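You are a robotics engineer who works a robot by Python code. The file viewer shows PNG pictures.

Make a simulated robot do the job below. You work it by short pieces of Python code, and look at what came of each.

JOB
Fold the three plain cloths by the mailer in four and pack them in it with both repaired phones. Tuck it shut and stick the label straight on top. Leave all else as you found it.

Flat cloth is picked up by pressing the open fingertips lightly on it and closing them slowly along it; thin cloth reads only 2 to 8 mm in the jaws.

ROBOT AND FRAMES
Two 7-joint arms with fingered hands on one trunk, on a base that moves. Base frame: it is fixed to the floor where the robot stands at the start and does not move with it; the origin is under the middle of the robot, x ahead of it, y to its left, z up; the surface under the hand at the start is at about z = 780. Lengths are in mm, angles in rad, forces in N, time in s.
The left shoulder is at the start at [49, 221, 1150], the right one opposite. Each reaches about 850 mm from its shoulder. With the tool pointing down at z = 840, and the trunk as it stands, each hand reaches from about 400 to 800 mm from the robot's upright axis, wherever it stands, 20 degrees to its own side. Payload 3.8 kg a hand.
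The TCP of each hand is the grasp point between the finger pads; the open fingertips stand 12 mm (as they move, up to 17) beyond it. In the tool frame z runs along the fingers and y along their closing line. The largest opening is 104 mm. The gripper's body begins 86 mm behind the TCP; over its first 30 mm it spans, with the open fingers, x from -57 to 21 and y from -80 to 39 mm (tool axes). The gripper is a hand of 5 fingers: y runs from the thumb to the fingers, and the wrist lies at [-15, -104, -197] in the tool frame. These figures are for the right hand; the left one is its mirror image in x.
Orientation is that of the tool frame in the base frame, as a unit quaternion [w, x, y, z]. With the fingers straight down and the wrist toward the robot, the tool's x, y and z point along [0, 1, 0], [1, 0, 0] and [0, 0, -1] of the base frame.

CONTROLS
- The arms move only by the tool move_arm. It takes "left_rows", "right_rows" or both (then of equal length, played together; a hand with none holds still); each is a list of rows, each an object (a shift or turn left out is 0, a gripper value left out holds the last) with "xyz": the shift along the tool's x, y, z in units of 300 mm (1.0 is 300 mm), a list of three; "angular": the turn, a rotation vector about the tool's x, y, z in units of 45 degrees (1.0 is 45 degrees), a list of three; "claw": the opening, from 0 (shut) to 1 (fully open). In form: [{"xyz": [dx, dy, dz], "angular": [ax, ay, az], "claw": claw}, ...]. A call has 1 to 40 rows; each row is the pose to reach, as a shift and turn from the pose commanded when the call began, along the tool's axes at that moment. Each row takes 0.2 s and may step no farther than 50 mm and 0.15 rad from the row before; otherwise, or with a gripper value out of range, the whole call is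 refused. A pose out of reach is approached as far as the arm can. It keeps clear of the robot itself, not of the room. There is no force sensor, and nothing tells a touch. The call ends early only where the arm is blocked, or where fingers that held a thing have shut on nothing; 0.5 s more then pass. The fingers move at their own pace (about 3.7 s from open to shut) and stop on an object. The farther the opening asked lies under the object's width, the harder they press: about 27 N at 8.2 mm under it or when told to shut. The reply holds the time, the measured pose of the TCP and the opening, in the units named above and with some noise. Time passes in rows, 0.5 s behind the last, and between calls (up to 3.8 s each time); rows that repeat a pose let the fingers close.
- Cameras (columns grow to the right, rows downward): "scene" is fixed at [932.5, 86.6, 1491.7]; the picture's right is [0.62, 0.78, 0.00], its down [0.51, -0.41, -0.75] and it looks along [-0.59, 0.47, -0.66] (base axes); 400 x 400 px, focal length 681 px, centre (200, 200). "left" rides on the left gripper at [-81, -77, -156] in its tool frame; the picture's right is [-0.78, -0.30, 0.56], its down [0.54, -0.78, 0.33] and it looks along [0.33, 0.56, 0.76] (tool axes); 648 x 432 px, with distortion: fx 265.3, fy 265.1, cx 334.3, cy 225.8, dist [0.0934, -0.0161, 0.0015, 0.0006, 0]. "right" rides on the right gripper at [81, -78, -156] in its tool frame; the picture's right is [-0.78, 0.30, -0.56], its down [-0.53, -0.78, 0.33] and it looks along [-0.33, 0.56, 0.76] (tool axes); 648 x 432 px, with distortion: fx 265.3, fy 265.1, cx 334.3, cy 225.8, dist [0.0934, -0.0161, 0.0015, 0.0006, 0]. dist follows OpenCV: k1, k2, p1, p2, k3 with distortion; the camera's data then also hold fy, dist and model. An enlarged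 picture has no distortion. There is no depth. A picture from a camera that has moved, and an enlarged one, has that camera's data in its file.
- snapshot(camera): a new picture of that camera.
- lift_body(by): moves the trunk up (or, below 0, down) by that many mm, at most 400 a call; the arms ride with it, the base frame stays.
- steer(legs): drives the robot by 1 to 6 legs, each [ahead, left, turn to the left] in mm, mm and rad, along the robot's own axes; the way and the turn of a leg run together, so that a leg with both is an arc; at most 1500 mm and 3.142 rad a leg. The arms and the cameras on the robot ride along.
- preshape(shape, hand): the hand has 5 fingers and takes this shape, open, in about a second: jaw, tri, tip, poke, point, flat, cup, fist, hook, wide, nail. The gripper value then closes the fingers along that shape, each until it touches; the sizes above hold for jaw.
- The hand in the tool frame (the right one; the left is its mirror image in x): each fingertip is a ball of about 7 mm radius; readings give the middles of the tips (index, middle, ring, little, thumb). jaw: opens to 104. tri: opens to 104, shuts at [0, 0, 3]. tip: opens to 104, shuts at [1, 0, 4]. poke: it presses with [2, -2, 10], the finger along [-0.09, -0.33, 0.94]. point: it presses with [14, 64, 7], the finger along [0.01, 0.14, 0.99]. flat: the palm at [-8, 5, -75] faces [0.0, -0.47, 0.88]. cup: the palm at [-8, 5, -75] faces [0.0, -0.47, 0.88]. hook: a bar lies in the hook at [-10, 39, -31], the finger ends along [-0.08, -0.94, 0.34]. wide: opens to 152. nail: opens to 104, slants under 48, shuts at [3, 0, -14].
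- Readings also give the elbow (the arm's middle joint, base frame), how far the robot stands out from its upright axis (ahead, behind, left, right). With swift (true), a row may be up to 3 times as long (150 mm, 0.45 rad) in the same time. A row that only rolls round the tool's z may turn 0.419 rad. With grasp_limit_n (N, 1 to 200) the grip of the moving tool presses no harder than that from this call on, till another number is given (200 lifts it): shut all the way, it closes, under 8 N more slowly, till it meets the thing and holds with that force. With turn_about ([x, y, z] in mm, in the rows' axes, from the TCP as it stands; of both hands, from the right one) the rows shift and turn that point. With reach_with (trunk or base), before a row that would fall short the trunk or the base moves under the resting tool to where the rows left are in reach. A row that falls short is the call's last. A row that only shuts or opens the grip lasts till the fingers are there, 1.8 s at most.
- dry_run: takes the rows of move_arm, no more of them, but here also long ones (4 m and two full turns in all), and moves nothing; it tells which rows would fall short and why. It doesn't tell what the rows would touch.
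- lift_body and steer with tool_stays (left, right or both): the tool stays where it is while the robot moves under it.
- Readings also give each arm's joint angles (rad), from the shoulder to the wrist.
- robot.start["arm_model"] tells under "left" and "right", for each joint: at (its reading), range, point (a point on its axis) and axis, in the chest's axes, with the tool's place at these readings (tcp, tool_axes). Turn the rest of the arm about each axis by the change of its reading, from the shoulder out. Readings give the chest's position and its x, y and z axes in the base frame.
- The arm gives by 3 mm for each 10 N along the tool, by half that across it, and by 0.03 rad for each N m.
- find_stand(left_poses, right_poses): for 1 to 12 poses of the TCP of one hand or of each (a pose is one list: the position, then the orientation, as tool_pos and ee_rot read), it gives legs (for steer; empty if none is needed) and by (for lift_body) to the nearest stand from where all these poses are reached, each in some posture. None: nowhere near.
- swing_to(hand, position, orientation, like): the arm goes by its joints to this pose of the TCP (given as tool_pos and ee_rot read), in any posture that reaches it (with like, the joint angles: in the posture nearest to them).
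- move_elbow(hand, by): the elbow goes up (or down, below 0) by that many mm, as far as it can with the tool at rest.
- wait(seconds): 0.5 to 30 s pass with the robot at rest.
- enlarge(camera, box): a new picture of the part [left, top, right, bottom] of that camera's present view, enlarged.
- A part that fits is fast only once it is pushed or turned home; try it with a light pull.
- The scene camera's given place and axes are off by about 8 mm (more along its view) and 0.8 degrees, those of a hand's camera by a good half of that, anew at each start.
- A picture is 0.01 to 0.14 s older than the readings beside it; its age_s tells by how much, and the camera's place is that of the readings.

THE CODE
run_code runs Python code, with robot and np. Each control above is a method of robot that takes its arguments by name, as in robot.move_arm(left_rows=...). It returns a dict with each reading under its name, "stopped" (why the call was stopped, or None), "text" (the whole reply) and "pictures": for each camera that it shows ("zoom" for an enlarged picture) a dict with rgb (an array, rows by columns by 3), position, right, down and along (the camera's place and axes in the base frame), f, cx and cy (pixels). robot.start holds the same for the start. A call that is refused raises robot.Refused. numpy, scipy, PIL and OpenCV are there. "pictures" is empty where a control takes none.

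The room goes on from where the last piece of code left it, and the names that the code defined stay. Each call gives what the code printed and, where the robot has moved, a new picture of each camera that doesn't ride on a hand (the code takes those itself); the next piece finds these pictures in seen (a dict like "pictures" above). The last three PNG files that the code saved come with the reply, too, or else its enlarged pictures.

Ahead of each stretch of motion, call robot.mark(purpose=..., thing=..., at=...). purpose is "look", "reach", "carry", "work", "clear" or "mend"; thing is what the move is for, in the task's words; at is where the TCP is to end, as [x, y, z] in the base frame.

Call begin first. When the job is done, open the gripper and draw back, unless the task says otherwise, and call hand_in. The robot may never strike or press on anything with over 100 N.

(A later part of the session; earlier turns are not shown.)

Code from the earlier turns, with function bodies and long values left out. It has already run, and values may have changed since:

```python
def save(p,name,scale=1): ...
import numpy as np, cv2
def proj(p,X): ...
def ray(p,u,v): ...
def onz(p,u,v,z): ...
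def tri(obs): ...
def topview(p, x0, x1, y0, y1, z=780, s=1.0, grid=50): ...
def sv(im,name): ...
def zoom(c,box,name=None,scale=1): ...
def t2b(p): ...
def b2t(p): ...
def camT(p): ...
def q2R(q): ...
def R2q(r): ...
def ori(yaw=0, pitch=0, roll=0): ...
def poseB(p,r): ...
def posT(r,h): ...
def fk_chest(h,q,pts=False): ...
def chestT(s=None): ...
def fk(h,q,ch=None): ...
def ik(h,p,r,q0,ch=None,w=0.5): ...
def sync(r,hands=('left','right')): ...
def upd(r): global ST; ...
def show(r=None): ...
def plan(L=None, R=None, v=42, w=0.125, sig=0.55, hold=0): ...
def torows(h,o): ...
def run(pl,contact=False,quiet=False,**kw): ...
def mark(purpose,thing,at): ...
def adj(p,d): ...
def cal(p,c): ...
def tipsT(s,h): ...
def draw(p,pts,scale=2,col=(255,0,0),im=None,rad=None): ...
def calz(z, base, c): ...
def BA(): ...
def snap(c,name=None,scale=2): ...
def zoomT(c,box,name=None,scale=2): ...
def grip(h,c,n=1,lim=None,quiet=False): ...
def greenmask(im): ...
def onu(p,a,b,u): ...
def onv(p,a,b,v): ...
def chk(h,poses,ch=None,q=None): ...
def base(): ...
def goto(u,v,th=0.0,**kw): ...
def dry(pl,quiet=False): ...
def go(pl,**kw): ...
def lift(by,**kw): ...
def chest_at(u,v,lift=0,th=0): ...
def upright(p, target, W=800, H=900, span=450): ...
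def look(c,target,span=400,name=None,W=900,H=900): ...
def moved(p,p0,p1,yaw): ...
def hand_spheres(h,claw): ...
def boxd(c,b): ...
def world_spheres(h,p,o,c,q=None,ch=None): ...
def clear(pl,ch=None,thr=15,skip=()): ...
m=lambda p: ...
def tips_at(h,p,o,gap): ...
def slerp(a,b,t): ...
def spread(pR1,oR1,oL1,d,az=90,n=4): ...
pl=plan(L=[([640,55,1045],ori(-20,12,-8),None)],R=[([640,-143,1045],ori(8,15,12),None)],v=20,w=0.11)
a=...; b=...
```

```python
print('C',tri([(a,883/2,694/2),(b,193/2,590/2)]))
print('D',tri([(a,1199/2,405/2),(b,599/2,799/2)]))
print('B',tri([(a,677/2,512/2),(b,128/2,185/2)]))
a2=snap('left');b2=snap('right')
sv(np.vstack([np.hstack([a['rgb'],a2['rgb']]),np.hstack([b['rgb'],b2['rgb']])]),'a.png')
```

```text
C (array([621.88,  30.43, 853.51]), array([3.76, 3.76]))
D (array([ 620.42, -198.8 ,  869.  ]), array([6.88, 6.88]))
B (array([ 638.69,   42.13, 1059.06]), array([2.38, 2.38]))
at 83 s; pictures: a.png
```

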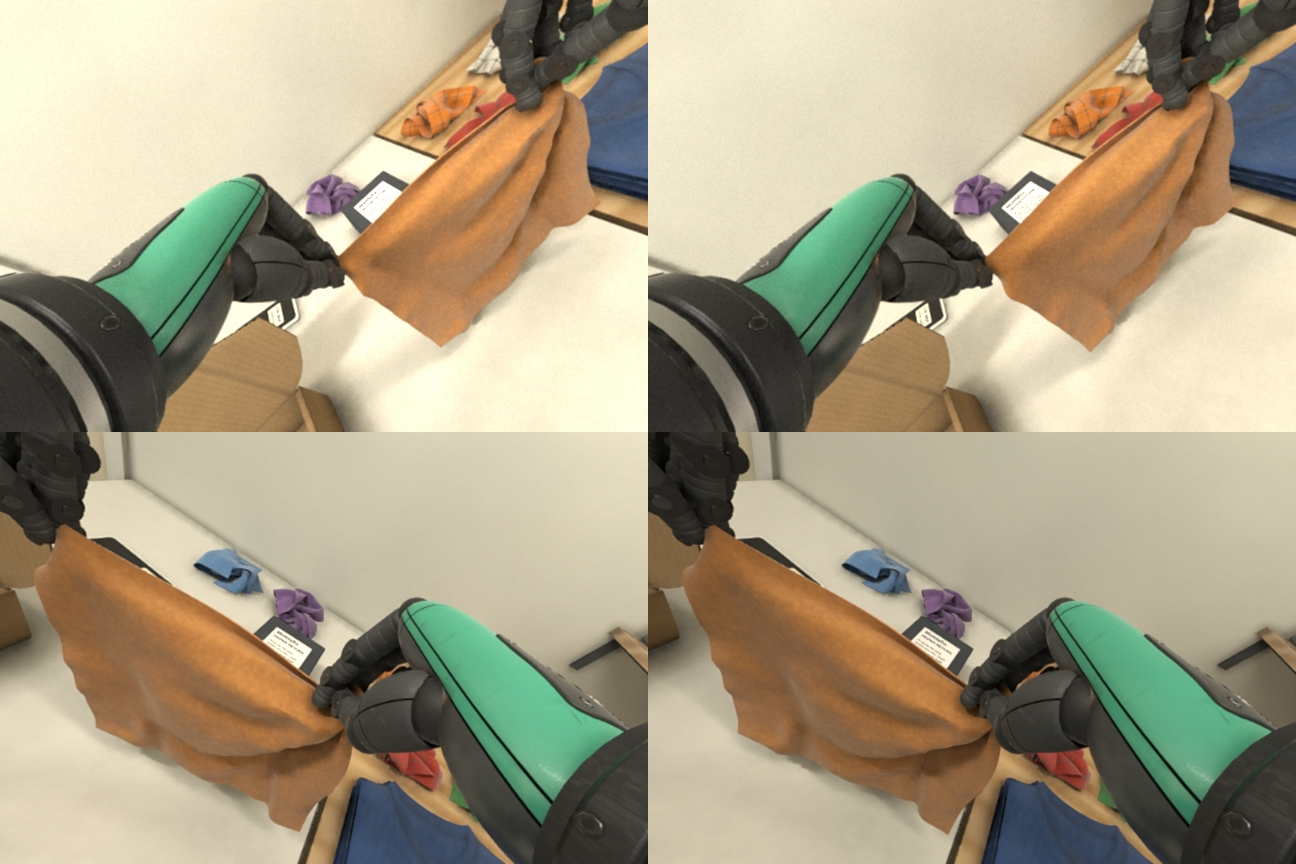

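```python
def both(pts,vR,d,oRs,oLs):
    Lw=[([u,vR+d,z],oLs[min(i,len(oLs)-1)],None) for i,(u,z) in enumerate(pts)]
    Rw=[([u,vR,z+2],oRs[min(i,len(oRs)-1)],None) for i,(u,z) in enumerate(pts)]
    return Lw,Rw
pts=[(560,1040),(555,1005),(610,955),(680,900),(740,868),(705,885),(655,888)]
oRs=[ori(8,22,10),ori(8,20,10),ori(8,12,8),ori(8,6,6),ori(8,3,5),ori(8,2,5),ori(8,0,5)]
oLs=[ori(-15,22,-8),ori(-15,20,-8),ori(-15,12,-6),ori(-12,6,-5),ori(-12,3,-5),ori(-12,2,-5),ori(-12,0,-5)]
Lw,Rw=both(pts,-118,198,oRs,oLs)
pl=plan(L=Lw,R=Rw,v=[24,18,22,22,20,16,18],sig=0.6)
if not clear(pl,thr=5):
    mark('work','plain cloth (orange): first fold',[655,-118,888])
    r=go(pl)
    a=snap('left','a.png'); b=snap('right','b.png')
    sv(np.hstack([topview(a,480,780,-240,160,782,1.6),topview(b,480,780,-240,160,782,1.6)]),'c.png')
```

```text
clearance (mm,row,sphere): {('left', 'flapR'): (-7, 16, 23)}
at 83 s; pictures: none, as the robot has not moved
```

```python
oLs=[ori(-15,22,-8),ori(-15,20,-8),ori(-12,12,-4),ori(-8,6,0),ori(-8,3,0),ori(-8,2,0),ori(-10,0,0)]
Lw,Rw=both(pts,-136,198,oRs,oLs)
pl=plan(L=Lw,R=Rw,v=[24,18,22,22,20,16,18],sig=0.6)
if not clear(pl,thr=5):
    mark('work','plain cloth (orange): first fold',[655,-136,888])
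    r=go(pl)
    a=snap('left','a.png'); b=snap('right','b.png')
    sv(np.hstack([topview(a,480,780,-240,160,782,1.6),topview(b,480,780,-240,160,782,1.6)]),'c.png')
```

```text
clearance (mm,row,sphere): ok
left p [654.4  60.5 888.9] y [ 0.98 -0.18  0.  ] z [ 0. -0. -1.] gap 0.0 q [ 1.27  0.61 -1.25  1.81  0.71 -1.33  0.97] elb [ 387.  375. 1051.]
right p [ 655.2 -133.7  890.1] y [0.99 0.14 0.01] z [-0.01  0.09 -1.  ] gap 0.4 q [ 0.68  0.52 -0.47  1.89  0.55 -1.46  0.49] elb [ 307. -344.  942.]
t 88.6 base [101.1  11.2] 0.001 chest [ 111.   12. 1156.] bow 7.9 [-229.0, 228.0] stopped None
at 89 s; pictures: scene, a.png, b.png, c.png
```

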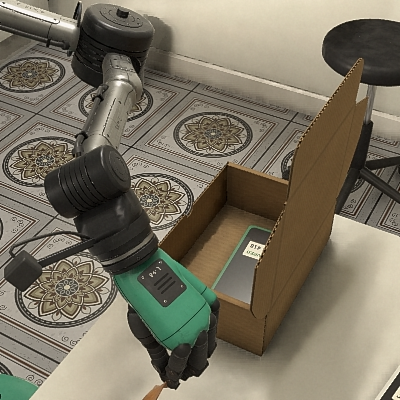

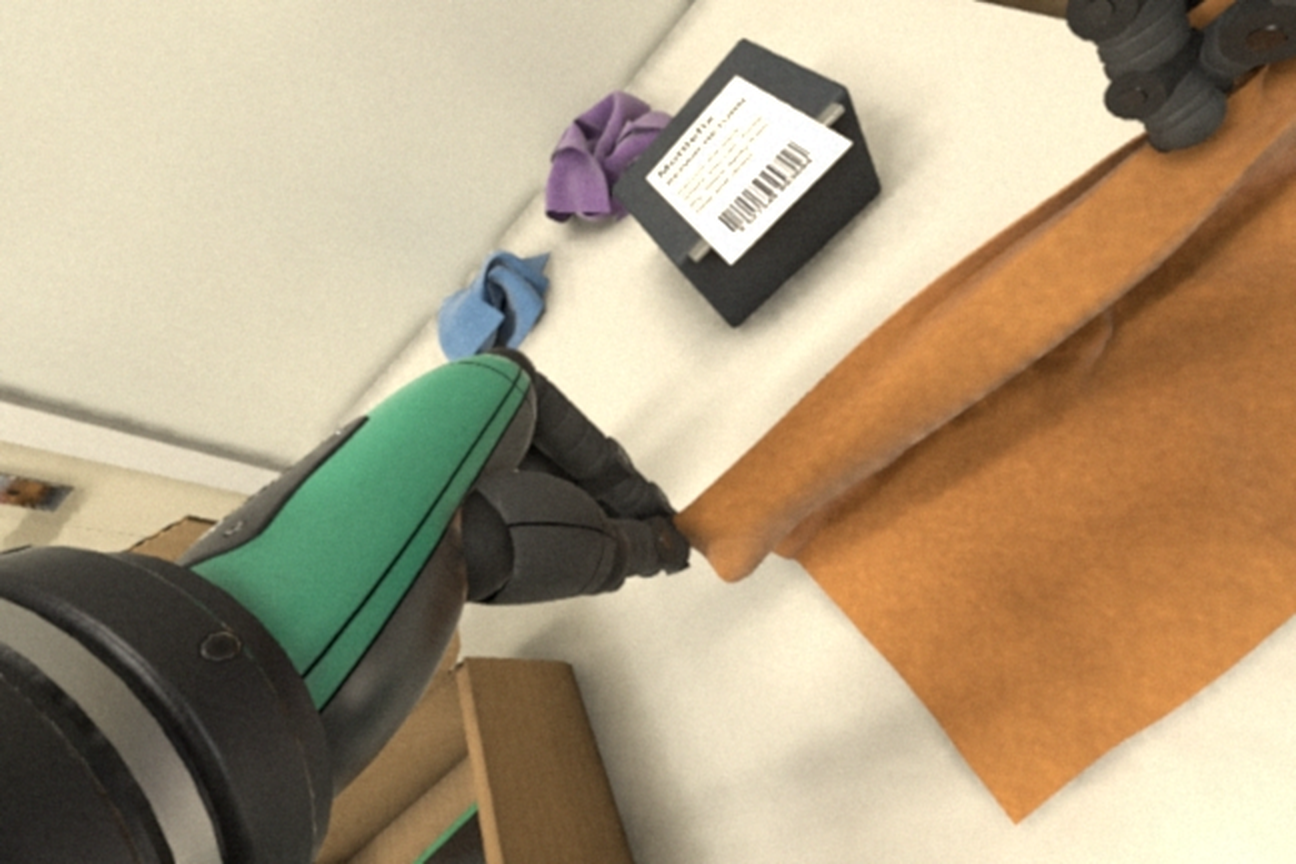

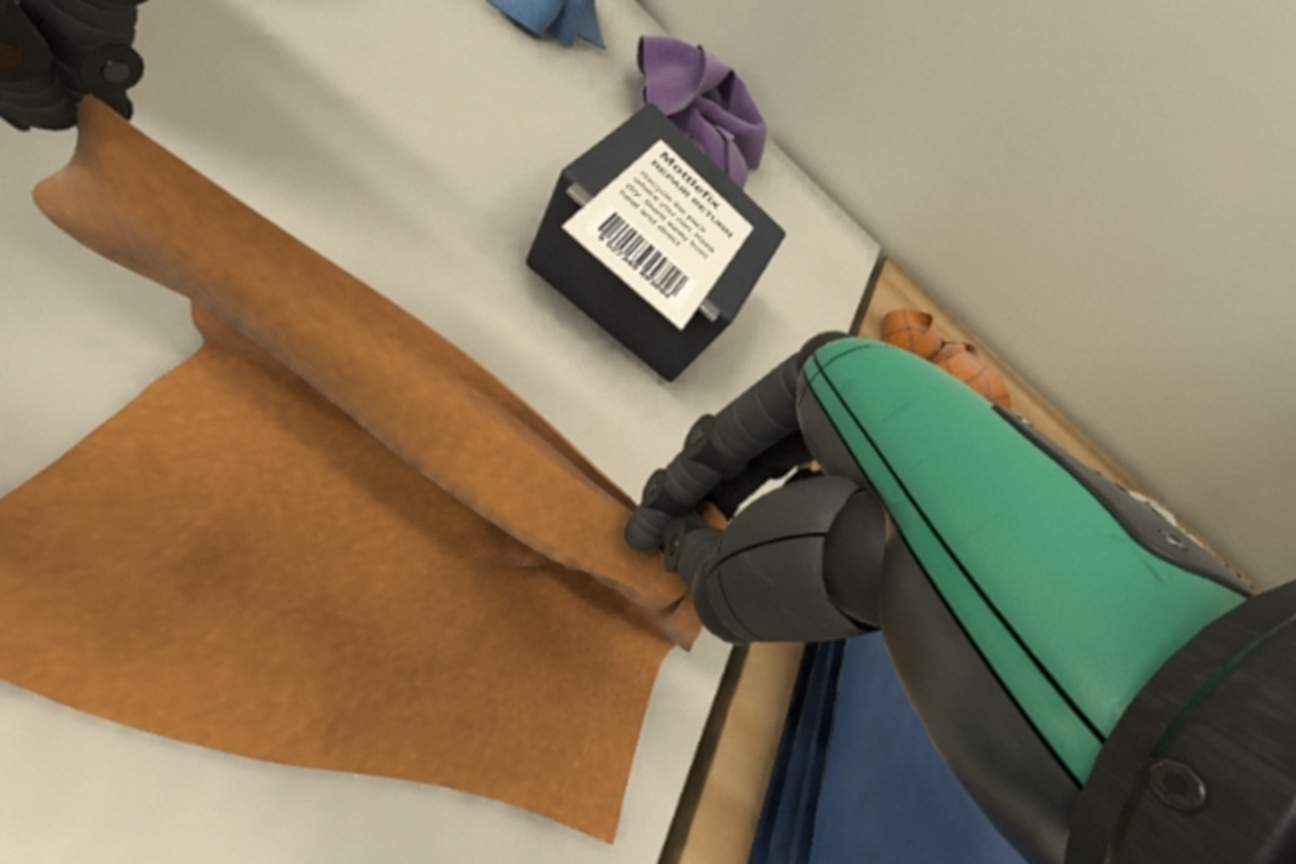

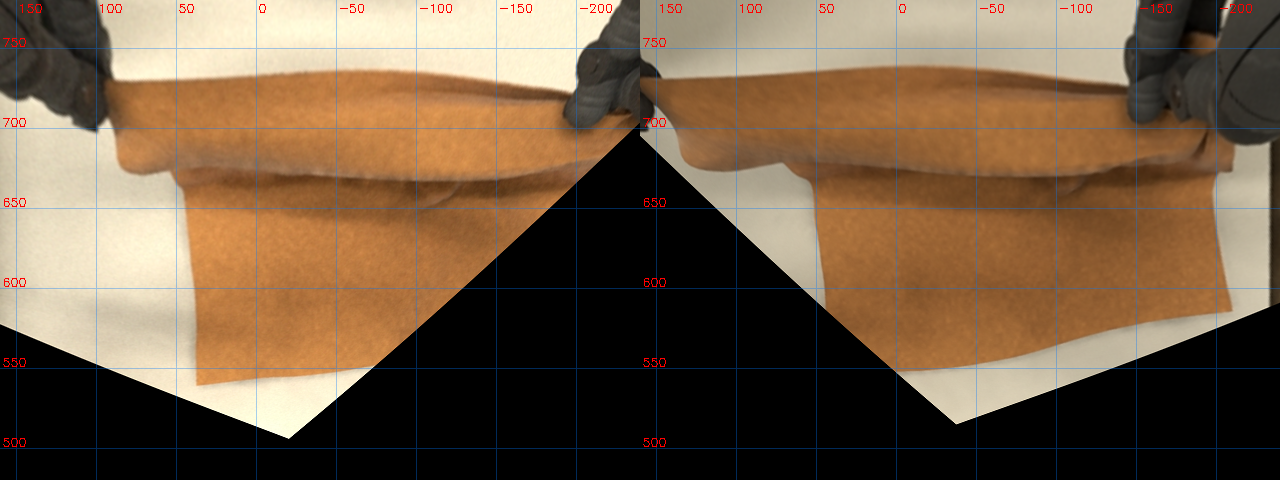

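```python
Lw=[([610,54,872],ori(-12,10,0),None),([568,44,838],ori(-14,20,0),None),([541,39,803],ori(-15,25,0),None)]
Rw=[([632,-144,874],ori(35,6,3),None),([605,-160,842],ori(62,6,0),None),([590,-172,808],ori(88,4,0),None)]
pl=plan(L=Lw,R=Rw,v=16,w=0.12,sig=0.6)
if not clear(pl,thr=5):
    mark('work','plain cloth (orange): first fold',[541,39,803])
    r=go(pl)
    a=snap('left','a.png'); b=snap('right','b.png')
    sv(np.hstack([topview(a,480,780,-240,160,784,1.6),topview(b,480,780,-240,160,784,1.6)]),'c.png')
```

```text
clearance (mm,row,sphere): ok
left off by [-0.  -2.6  2.7] 0.007
left p [541.   36.4 805.7] y [ 0.88 -0.23  0.42] z [ 0.41 -0.12 -0.91] gap 0.0 q [ 0.9   0.78 -1.52  2.2  -0.28 -1.18  1.45] elb [309. 418. 986.]
right p [ 588.2 -170.6  809. ] y [0.04 1.   0.07] z [ 0.    0.07 -1.  ] gap 0.4 q [ 0.65  0.7  -0.48  1.57  1.48 -1.45 -1.14] elb [ 286. -386.  960.]
t 91.9 base [101.1  11.2] 0.001 chest [ 111.   12. 1156.] bow 7.9 [-229.0, 228.0] stopped None
at 93 s; pictures: scene, a.png, b.png, c.png
```

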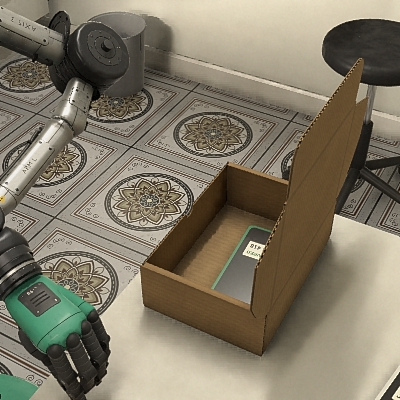

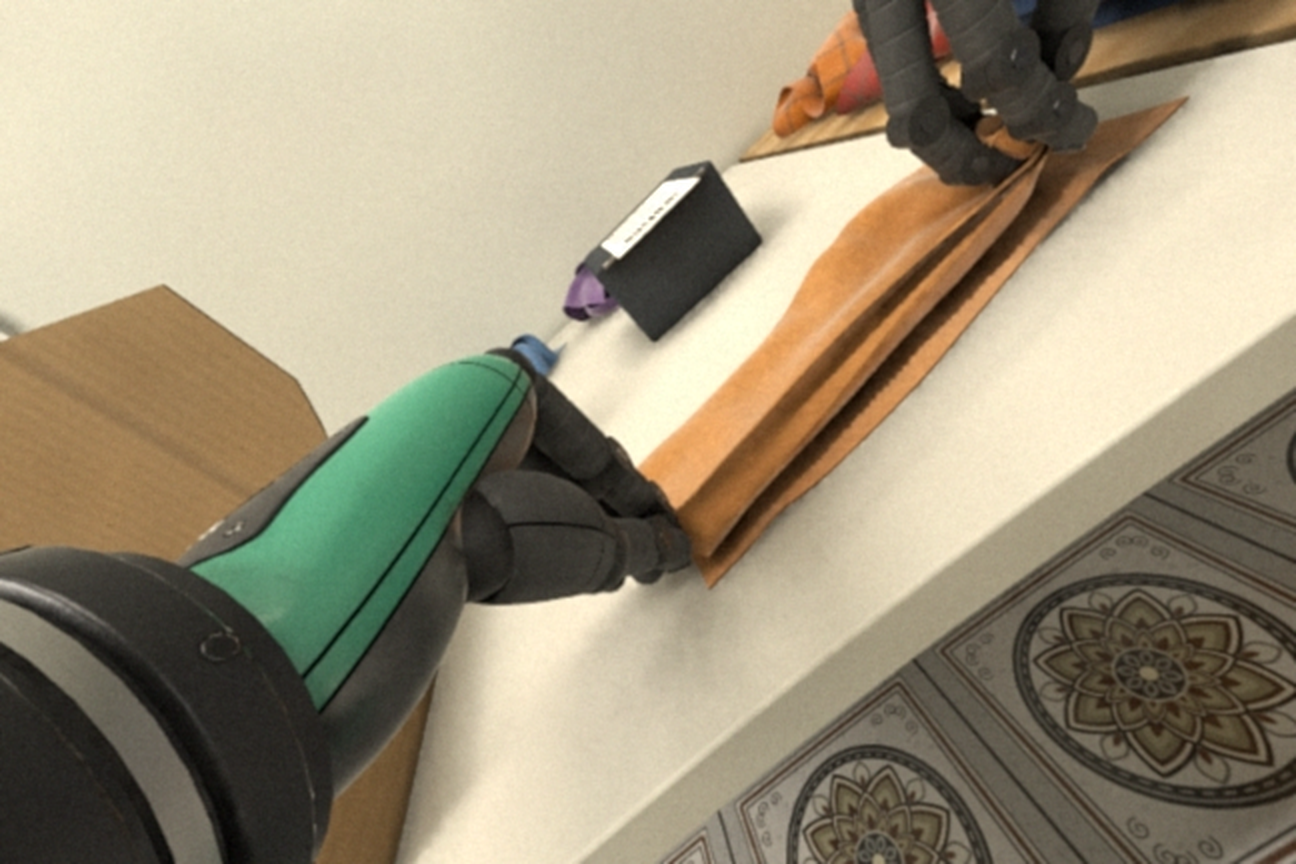

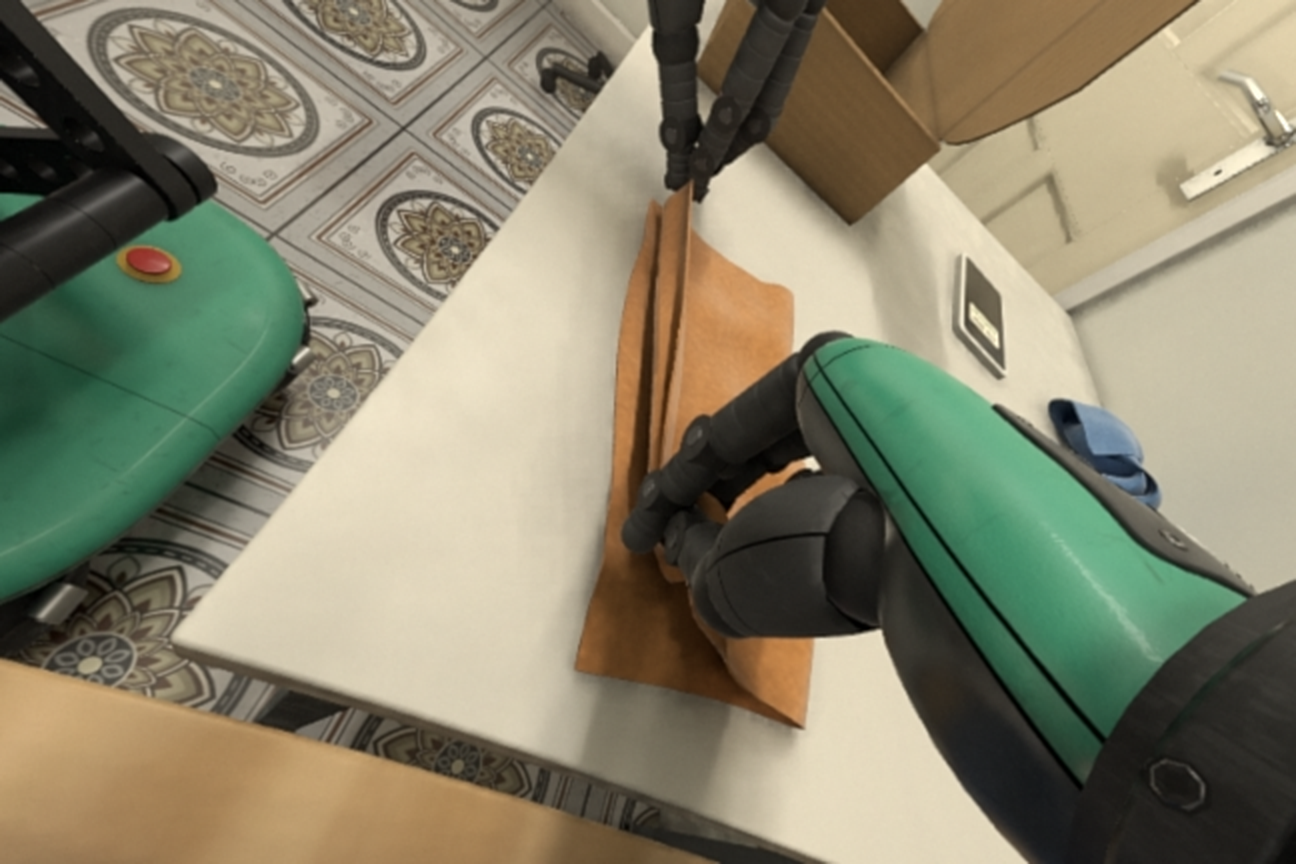

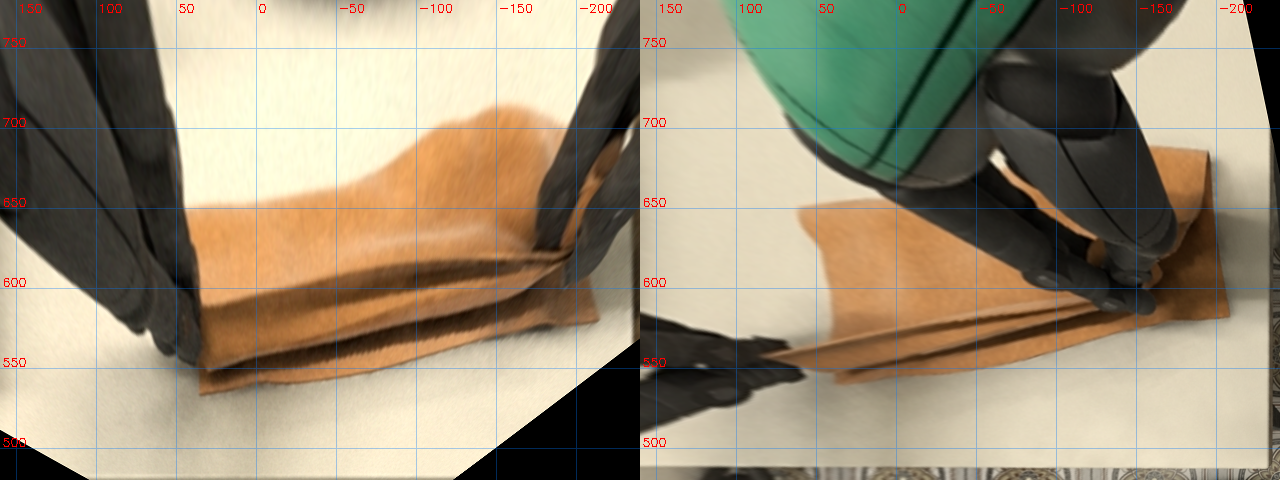

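```python
mark('clear','plain cloth (orange)',[560,-190,880])
Lw=[([543,38,806],ori(-15,22,0),0.2,4),([530,42,812],None,0.3),([528,70,860],ori(-20,12,0),0.35),([545,110,900],ori(-30,0,0),0.4)]
Rw=[([586,-176,803],None,0.25,4),([578,-205,803],None,0.35),([590,-212,850],ori(80,2,0),0.4),([610,-205,890],ori(70,0,0),0.4)]
pl=plan(L=Lw,R=Rw,v=[10,12,24,28],sig=0.5)
clear(pl,thr=5)
r=go(pl)
a=snap('left','a.png'); b=snap('right','b.png')
sv(np.hstack([topview(a,480,780,-240,160,784,1.6),topview(b,480,780,-240,160,784,1.6)]),'c.png')
```

```text
clearance (mm,row,sphere): ok
left off by [-1.1  3.2 -0.6] 0.007
right off by [ 1.3 -2.9  0.3] 0.008
left p [543.9 113.2 899.4] y [ 0.87 -0.5  -0.01] z [-0.    0.01 -1.  ] gap 41.8 q [ 1.28  1.04 -1.31  2.26  0.92 -1.13  0.75] elb [ 311.  470. 1087.]
right p [ 611.3 -207.9  890.3] y [ 0.34  0.94 -0.01] z [-0.   -0.01 -1.  ] gap 41.4 q [ 0.73  0.79 -0.41  1.7   1.4  -1.47 -0.76] elb [ 291. -409.  989.]
t 96.6 base [101.1  11.2] 0.001 chest [ 111.   12. 1156.] bow 7.9 [-229.0, 228.0] stopped None
at 97 s; pictures: scene, a.png, b.png, c.png
```

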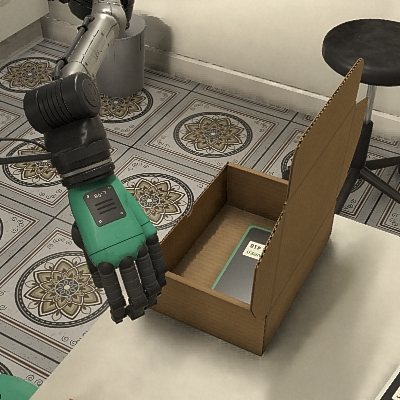

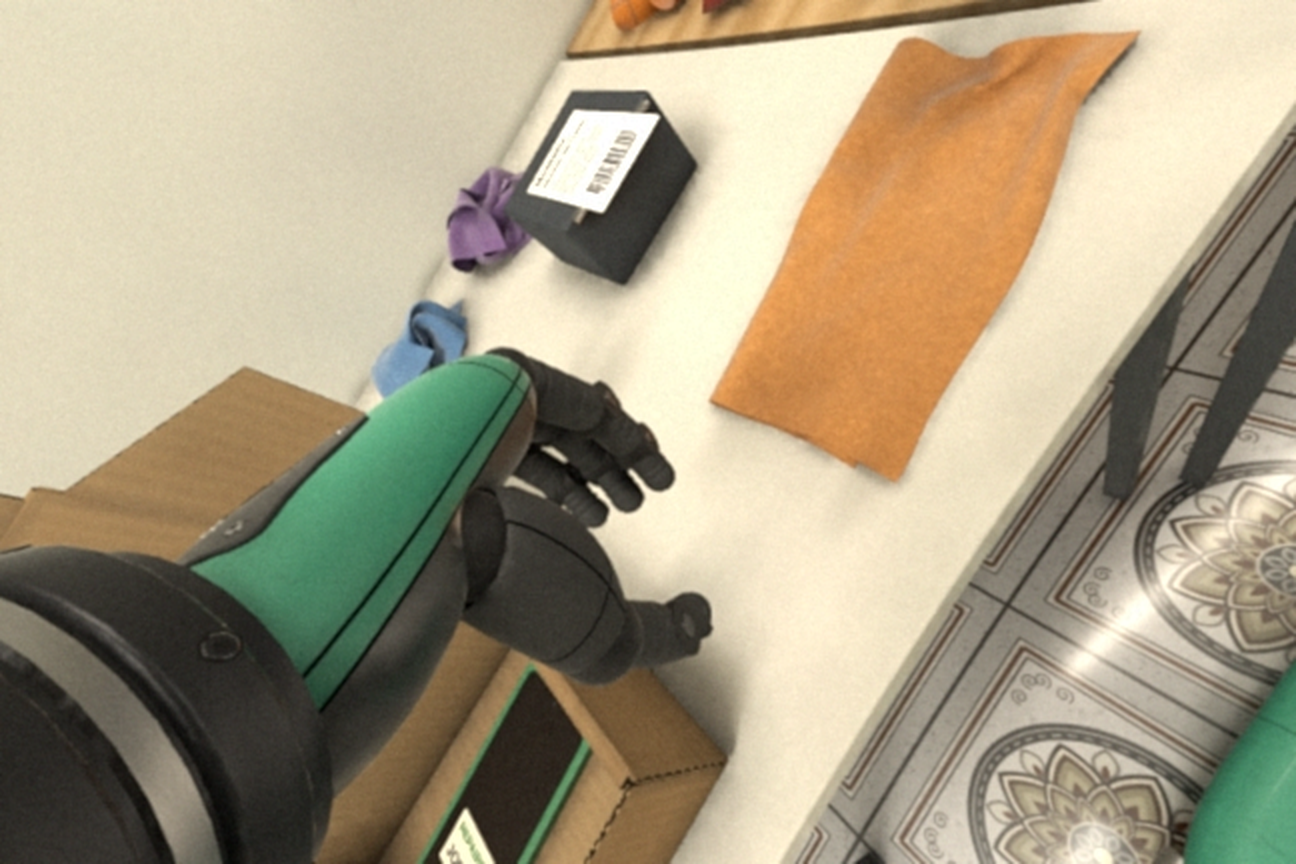

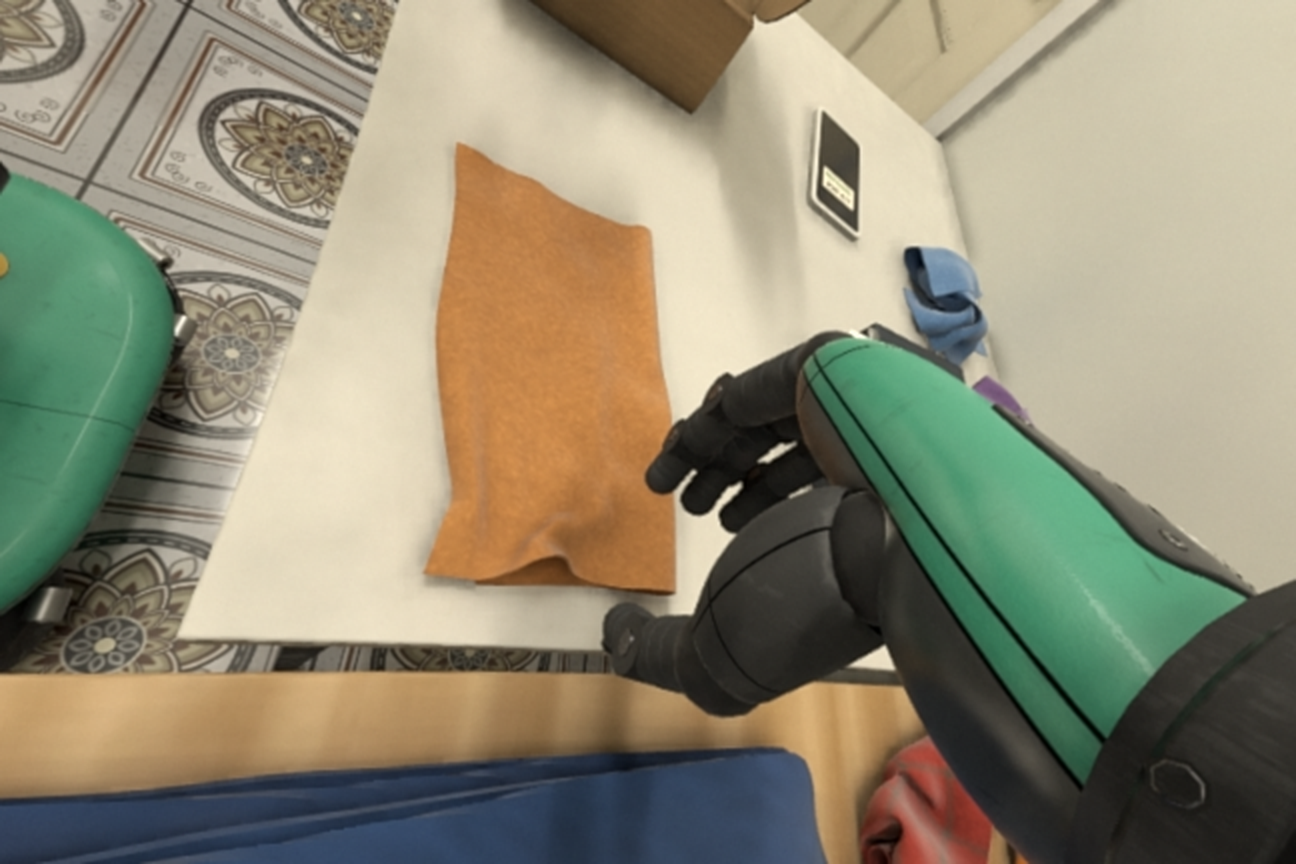

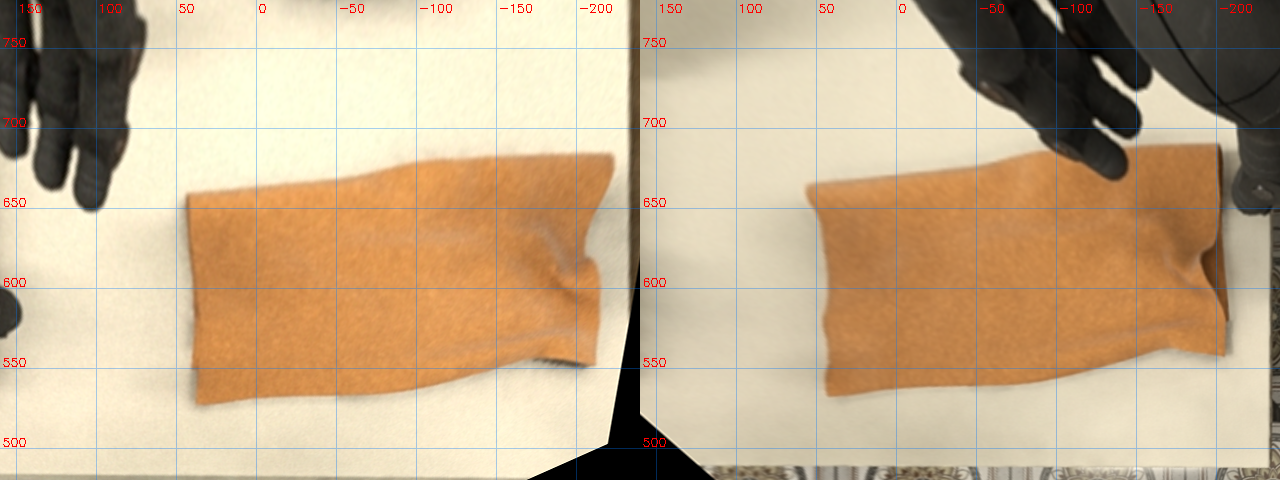

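```python
o=ori(94,5,0); G=np.array([626,-190,792.])
pl=plan(R=[(G+[0,0,25],o,0.36),(G,None,None)],v=[26,9])
mark('reach','plain cloth (orange): right end',G)
r=go(pl,contact=True); print(r['right_fingertips'])
Zb=zoomT('right',[240,170,420,350],'a.png'); Za=zoomT('left',[430,0,600,110],'b.png')
```

```text
right off by [-0.1 -2.1  3.7] 0.004
left p [543.3 113.2 899.1] y [ 0.87 -0.5  -0.01] z [-0.    0.01 -1.  ] gap 41.8 q [ 1.28  1.04 -1.31  2.26  0.92 -1.13  0.75] elb [ 311.  470. 1087.]
right p [ 625.9 -192.1  795.7] y [-0.07  0.99  0.08] z [-0.    0.08 -1.  ] gap 39.6 q [ 0.81  0.6  -0.52  1.25  1.49 -1.55 -1.4 ] elb [ 324. -362.  972.]
t 98.5 base [101.1  11.2] 0.001 chest [ 109.   12. 1156.] bow 7.8 [-229.0, 228.0] stopped None
[[6.1, 24.9, 4.6], [-11.0, 26.0, 3.3], [-27.7, 26.8, 0.5], [-42.9, 28.7, -12.8], [1.0, -26.4, 3.2]]
at 99 s; pictures: scene, a.png, b.png
```

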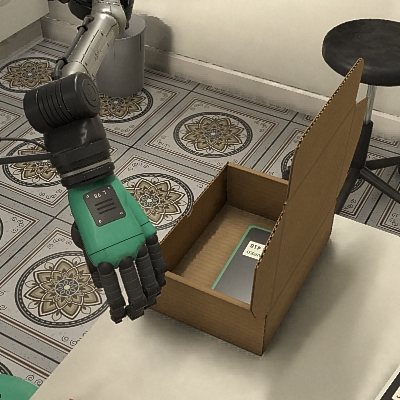

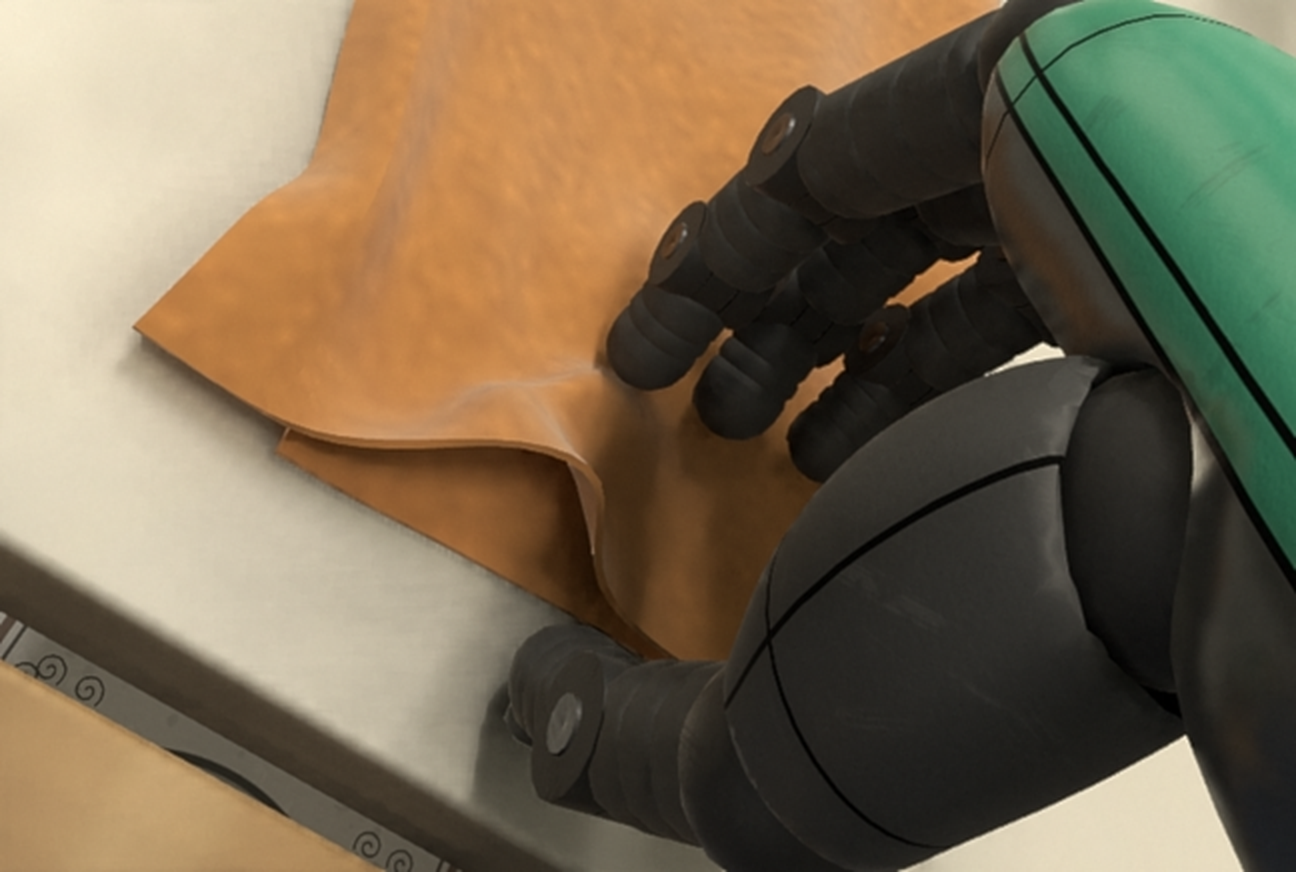

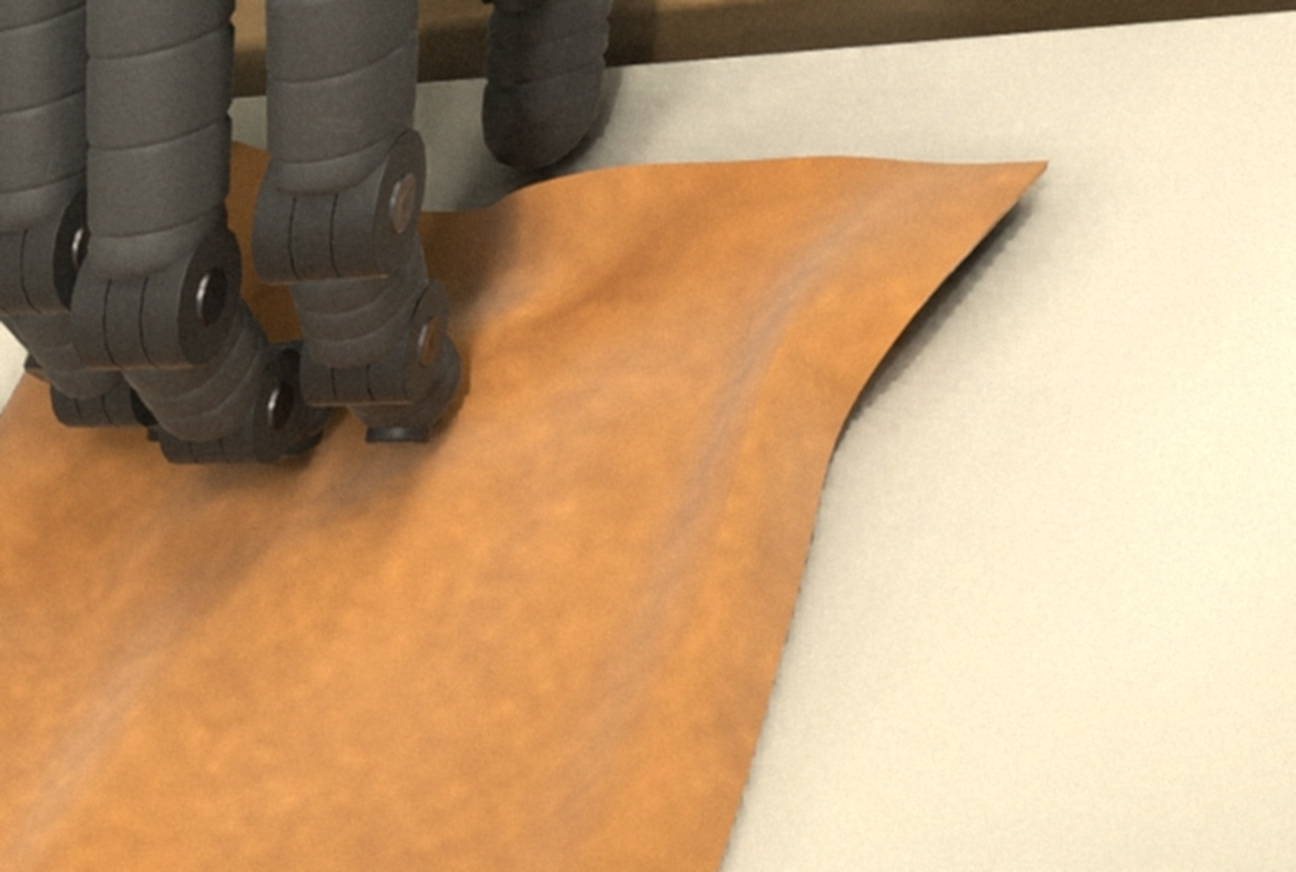

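```python
r=run(plan(R=[(G+[0,0,0.5],None,0.0,7),(None,None,0.0,2)],sig=0.3),contact=True,grasp_limit_n=16); print(r['right_fingertips'])
Zb=zoomT('right',[240,170,420,350],'a.png')
mark('work','plain cloth (orange): second fold',[625,-180,830])
r=go(plan(R=[([626,-188,808],None,None),([625,-178,832],None,None)],v=[10,16])); print(r['right_fingertips'])
Zb=zoomT('right',[200,150,440,400],'b.png'); Za=zoomT('left',[400,0,600,130],'c.png')
```

```text
left p [543.7 113.  899. ] y [ 0.87 -0.5  -0.01] z [-0.    0.01 -1.  ] gap 41.8 q [ 1.28  1.04 -1.31  2.26  0.92 -1.13  0.75] elb [ 311.  470. 1087.]
right p [ 626.  -191.4  793.6] y [-0.07  0.99  0.09] z [-0.01  0.09 -1.  ] gap 5.2 q [ 0.81  0.6  -0.52  1.25  1.49 -1.55 -1.4 ] elb [ 325. -361.  971.]
t 101.4 base [101.1  11.2] 0.001 chest [ 110.   12. 1156.] bow 7.8 [-229.0, 228.0] stopped None
[[6.0, 9.1, 4.7], [-11.0, 8.9, 2.6], [-27.7, 5.3, 1.7], [-41.9, 6.9, -11.8], [0.7, -1.8, 0.0]]
left p [544.1 113.  898.8] y [ 0.87 -0.5  -0.01] z [-0.    0.01 -1.  ] gap 41.8 q [ 1.28  1.04 -1.31  2.26  0.92 -1.13  0.75] elb [ 311.  470. 1087.]
right p [ 624.6 -179.6  832.3] y [-0.07  0.99  0.09] z [-0.01  0.09 -1.  ] gap 4.4 q [ 0.83  0.61 -0.51  1.34  1.5  -1.59 -1.3 ] elb [ 328. -364.  977.]
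t 103.4 base [101.1  11.2] 0.001 chest [ 110.   12. 1156.] bow 7.9 [-229.0, 228.0] stopped None
[[7.3, 9.2, 4.1], [-10.5, 8.4, 3.7], [-27.5, 4.3, 0.8], [-42.8, 5.2, -12.0], [2.6, -1.8, -0.3]]
at 103 s; pictures: scene, a.png, b.png, c.png
```

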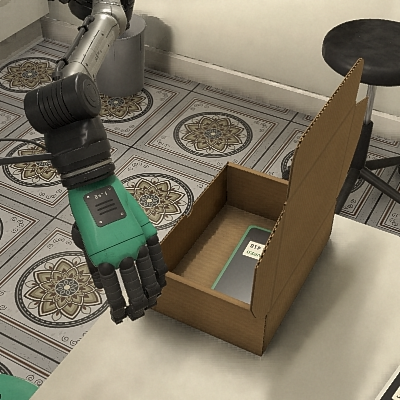

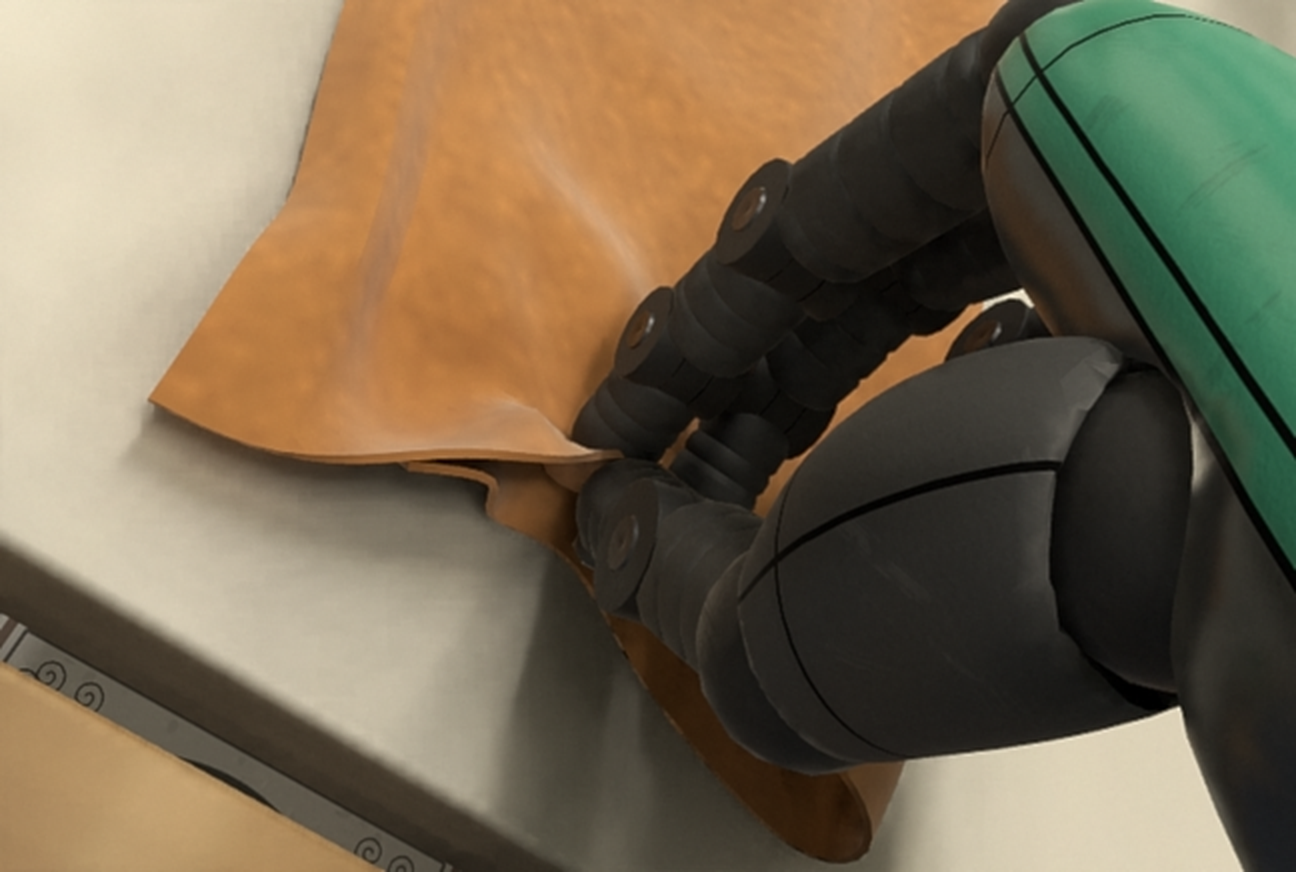

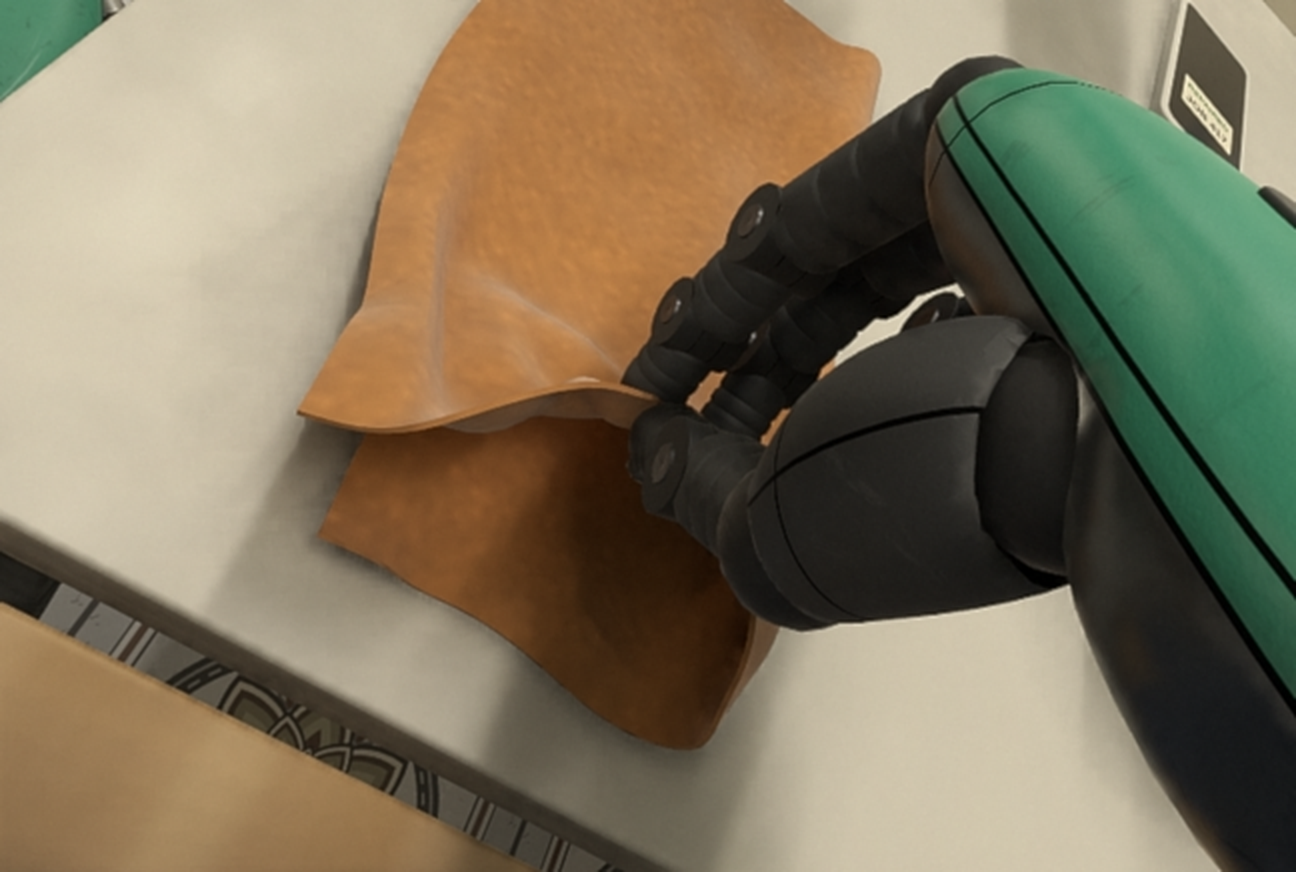

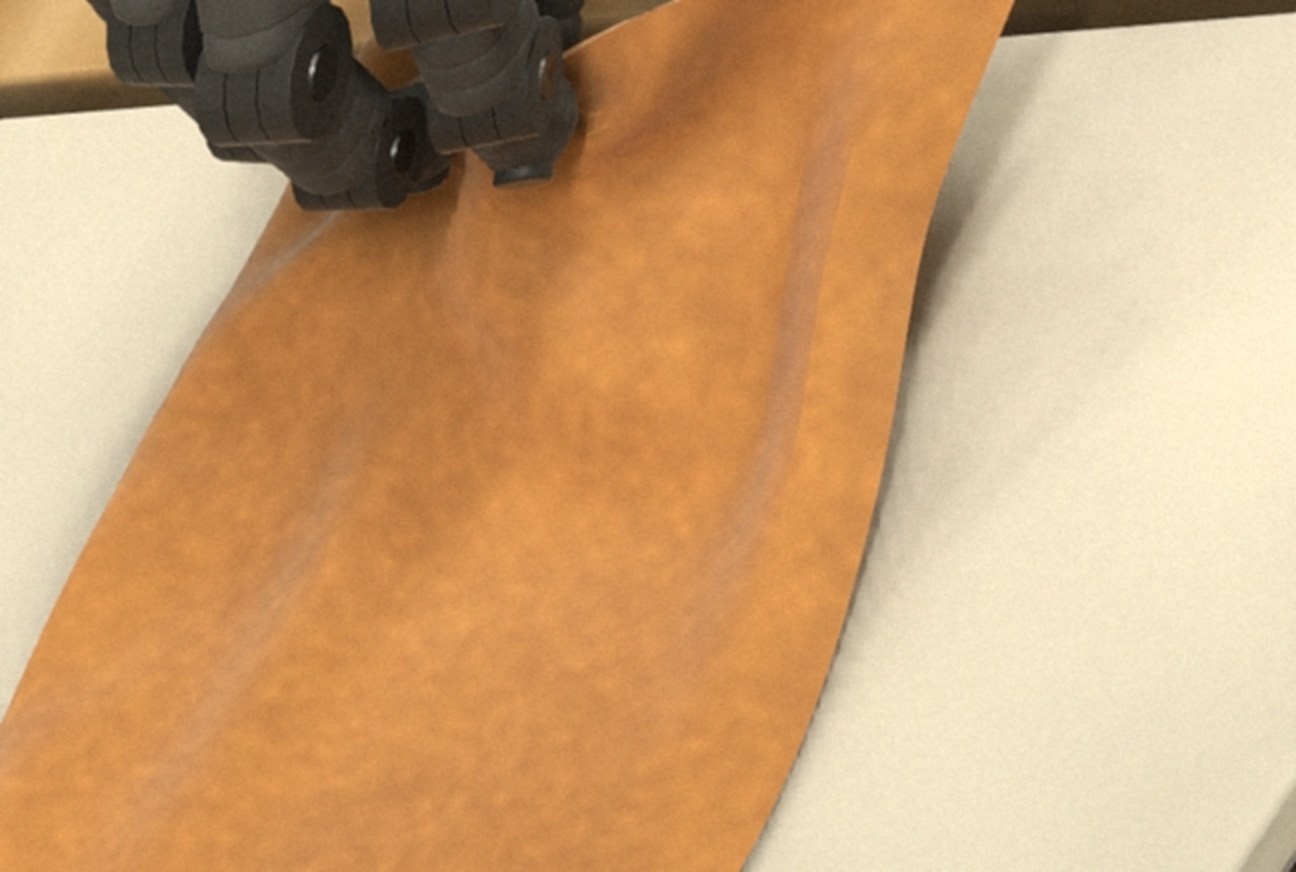

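```python
print([onz(Zb,x/2,y/2,785) for x,y in[(318,537),(480,620),(700,748)]])
mark('mend','plain cloth (orange): right end',[632,-180,812])
r=go(plan(R=[([632,-192,802],None,None),([632,-192,802],None,0.3,3),([630,-184,816],ori(94,2,0),0.55,4)],v=16))
Zb=zoomT('right',[200,150,440,400],'b.png'); b=snap('right'); a=snap('left')
sv(np.hstack([topview(a,520,720,-250,60,784,2.2,25),topview(b,520,720,-250,60,785,2.2,25)]),'c.png')
```

```text
[array([ 582.73, -211.63,  785.  ]), array([ 619.17, -210.03,  785.  ]), array([ 678.11, -210.31,  785.  ])]
left p [544.1 113.  898.8] y [ 0.87 -0.5  -0.01] z [-0.    0.01 -1.  ] gap 41.8 q [ 1.28  1.04 -1.31  2.26  0.92 -1.13  0.75] elb [ 311.  470. 1087.]
right p [ 630.2 -184.9  815.5] y [-0.07  1.    0.03] z [-0.    0.03 -1.  ] gap 56.2 q [ 0.84  0.59 -0.54  1.3   1.45 -1.57 -1.32] elb [ 331. -360.  977.]
t 106.4 base [101.1  11.2] 0.001 chest [ 110.   12. 1156.] bow 7.9 [-229.0, 228.0] stopped None
at 106 s; pictures: scene, b.png, c.png
```

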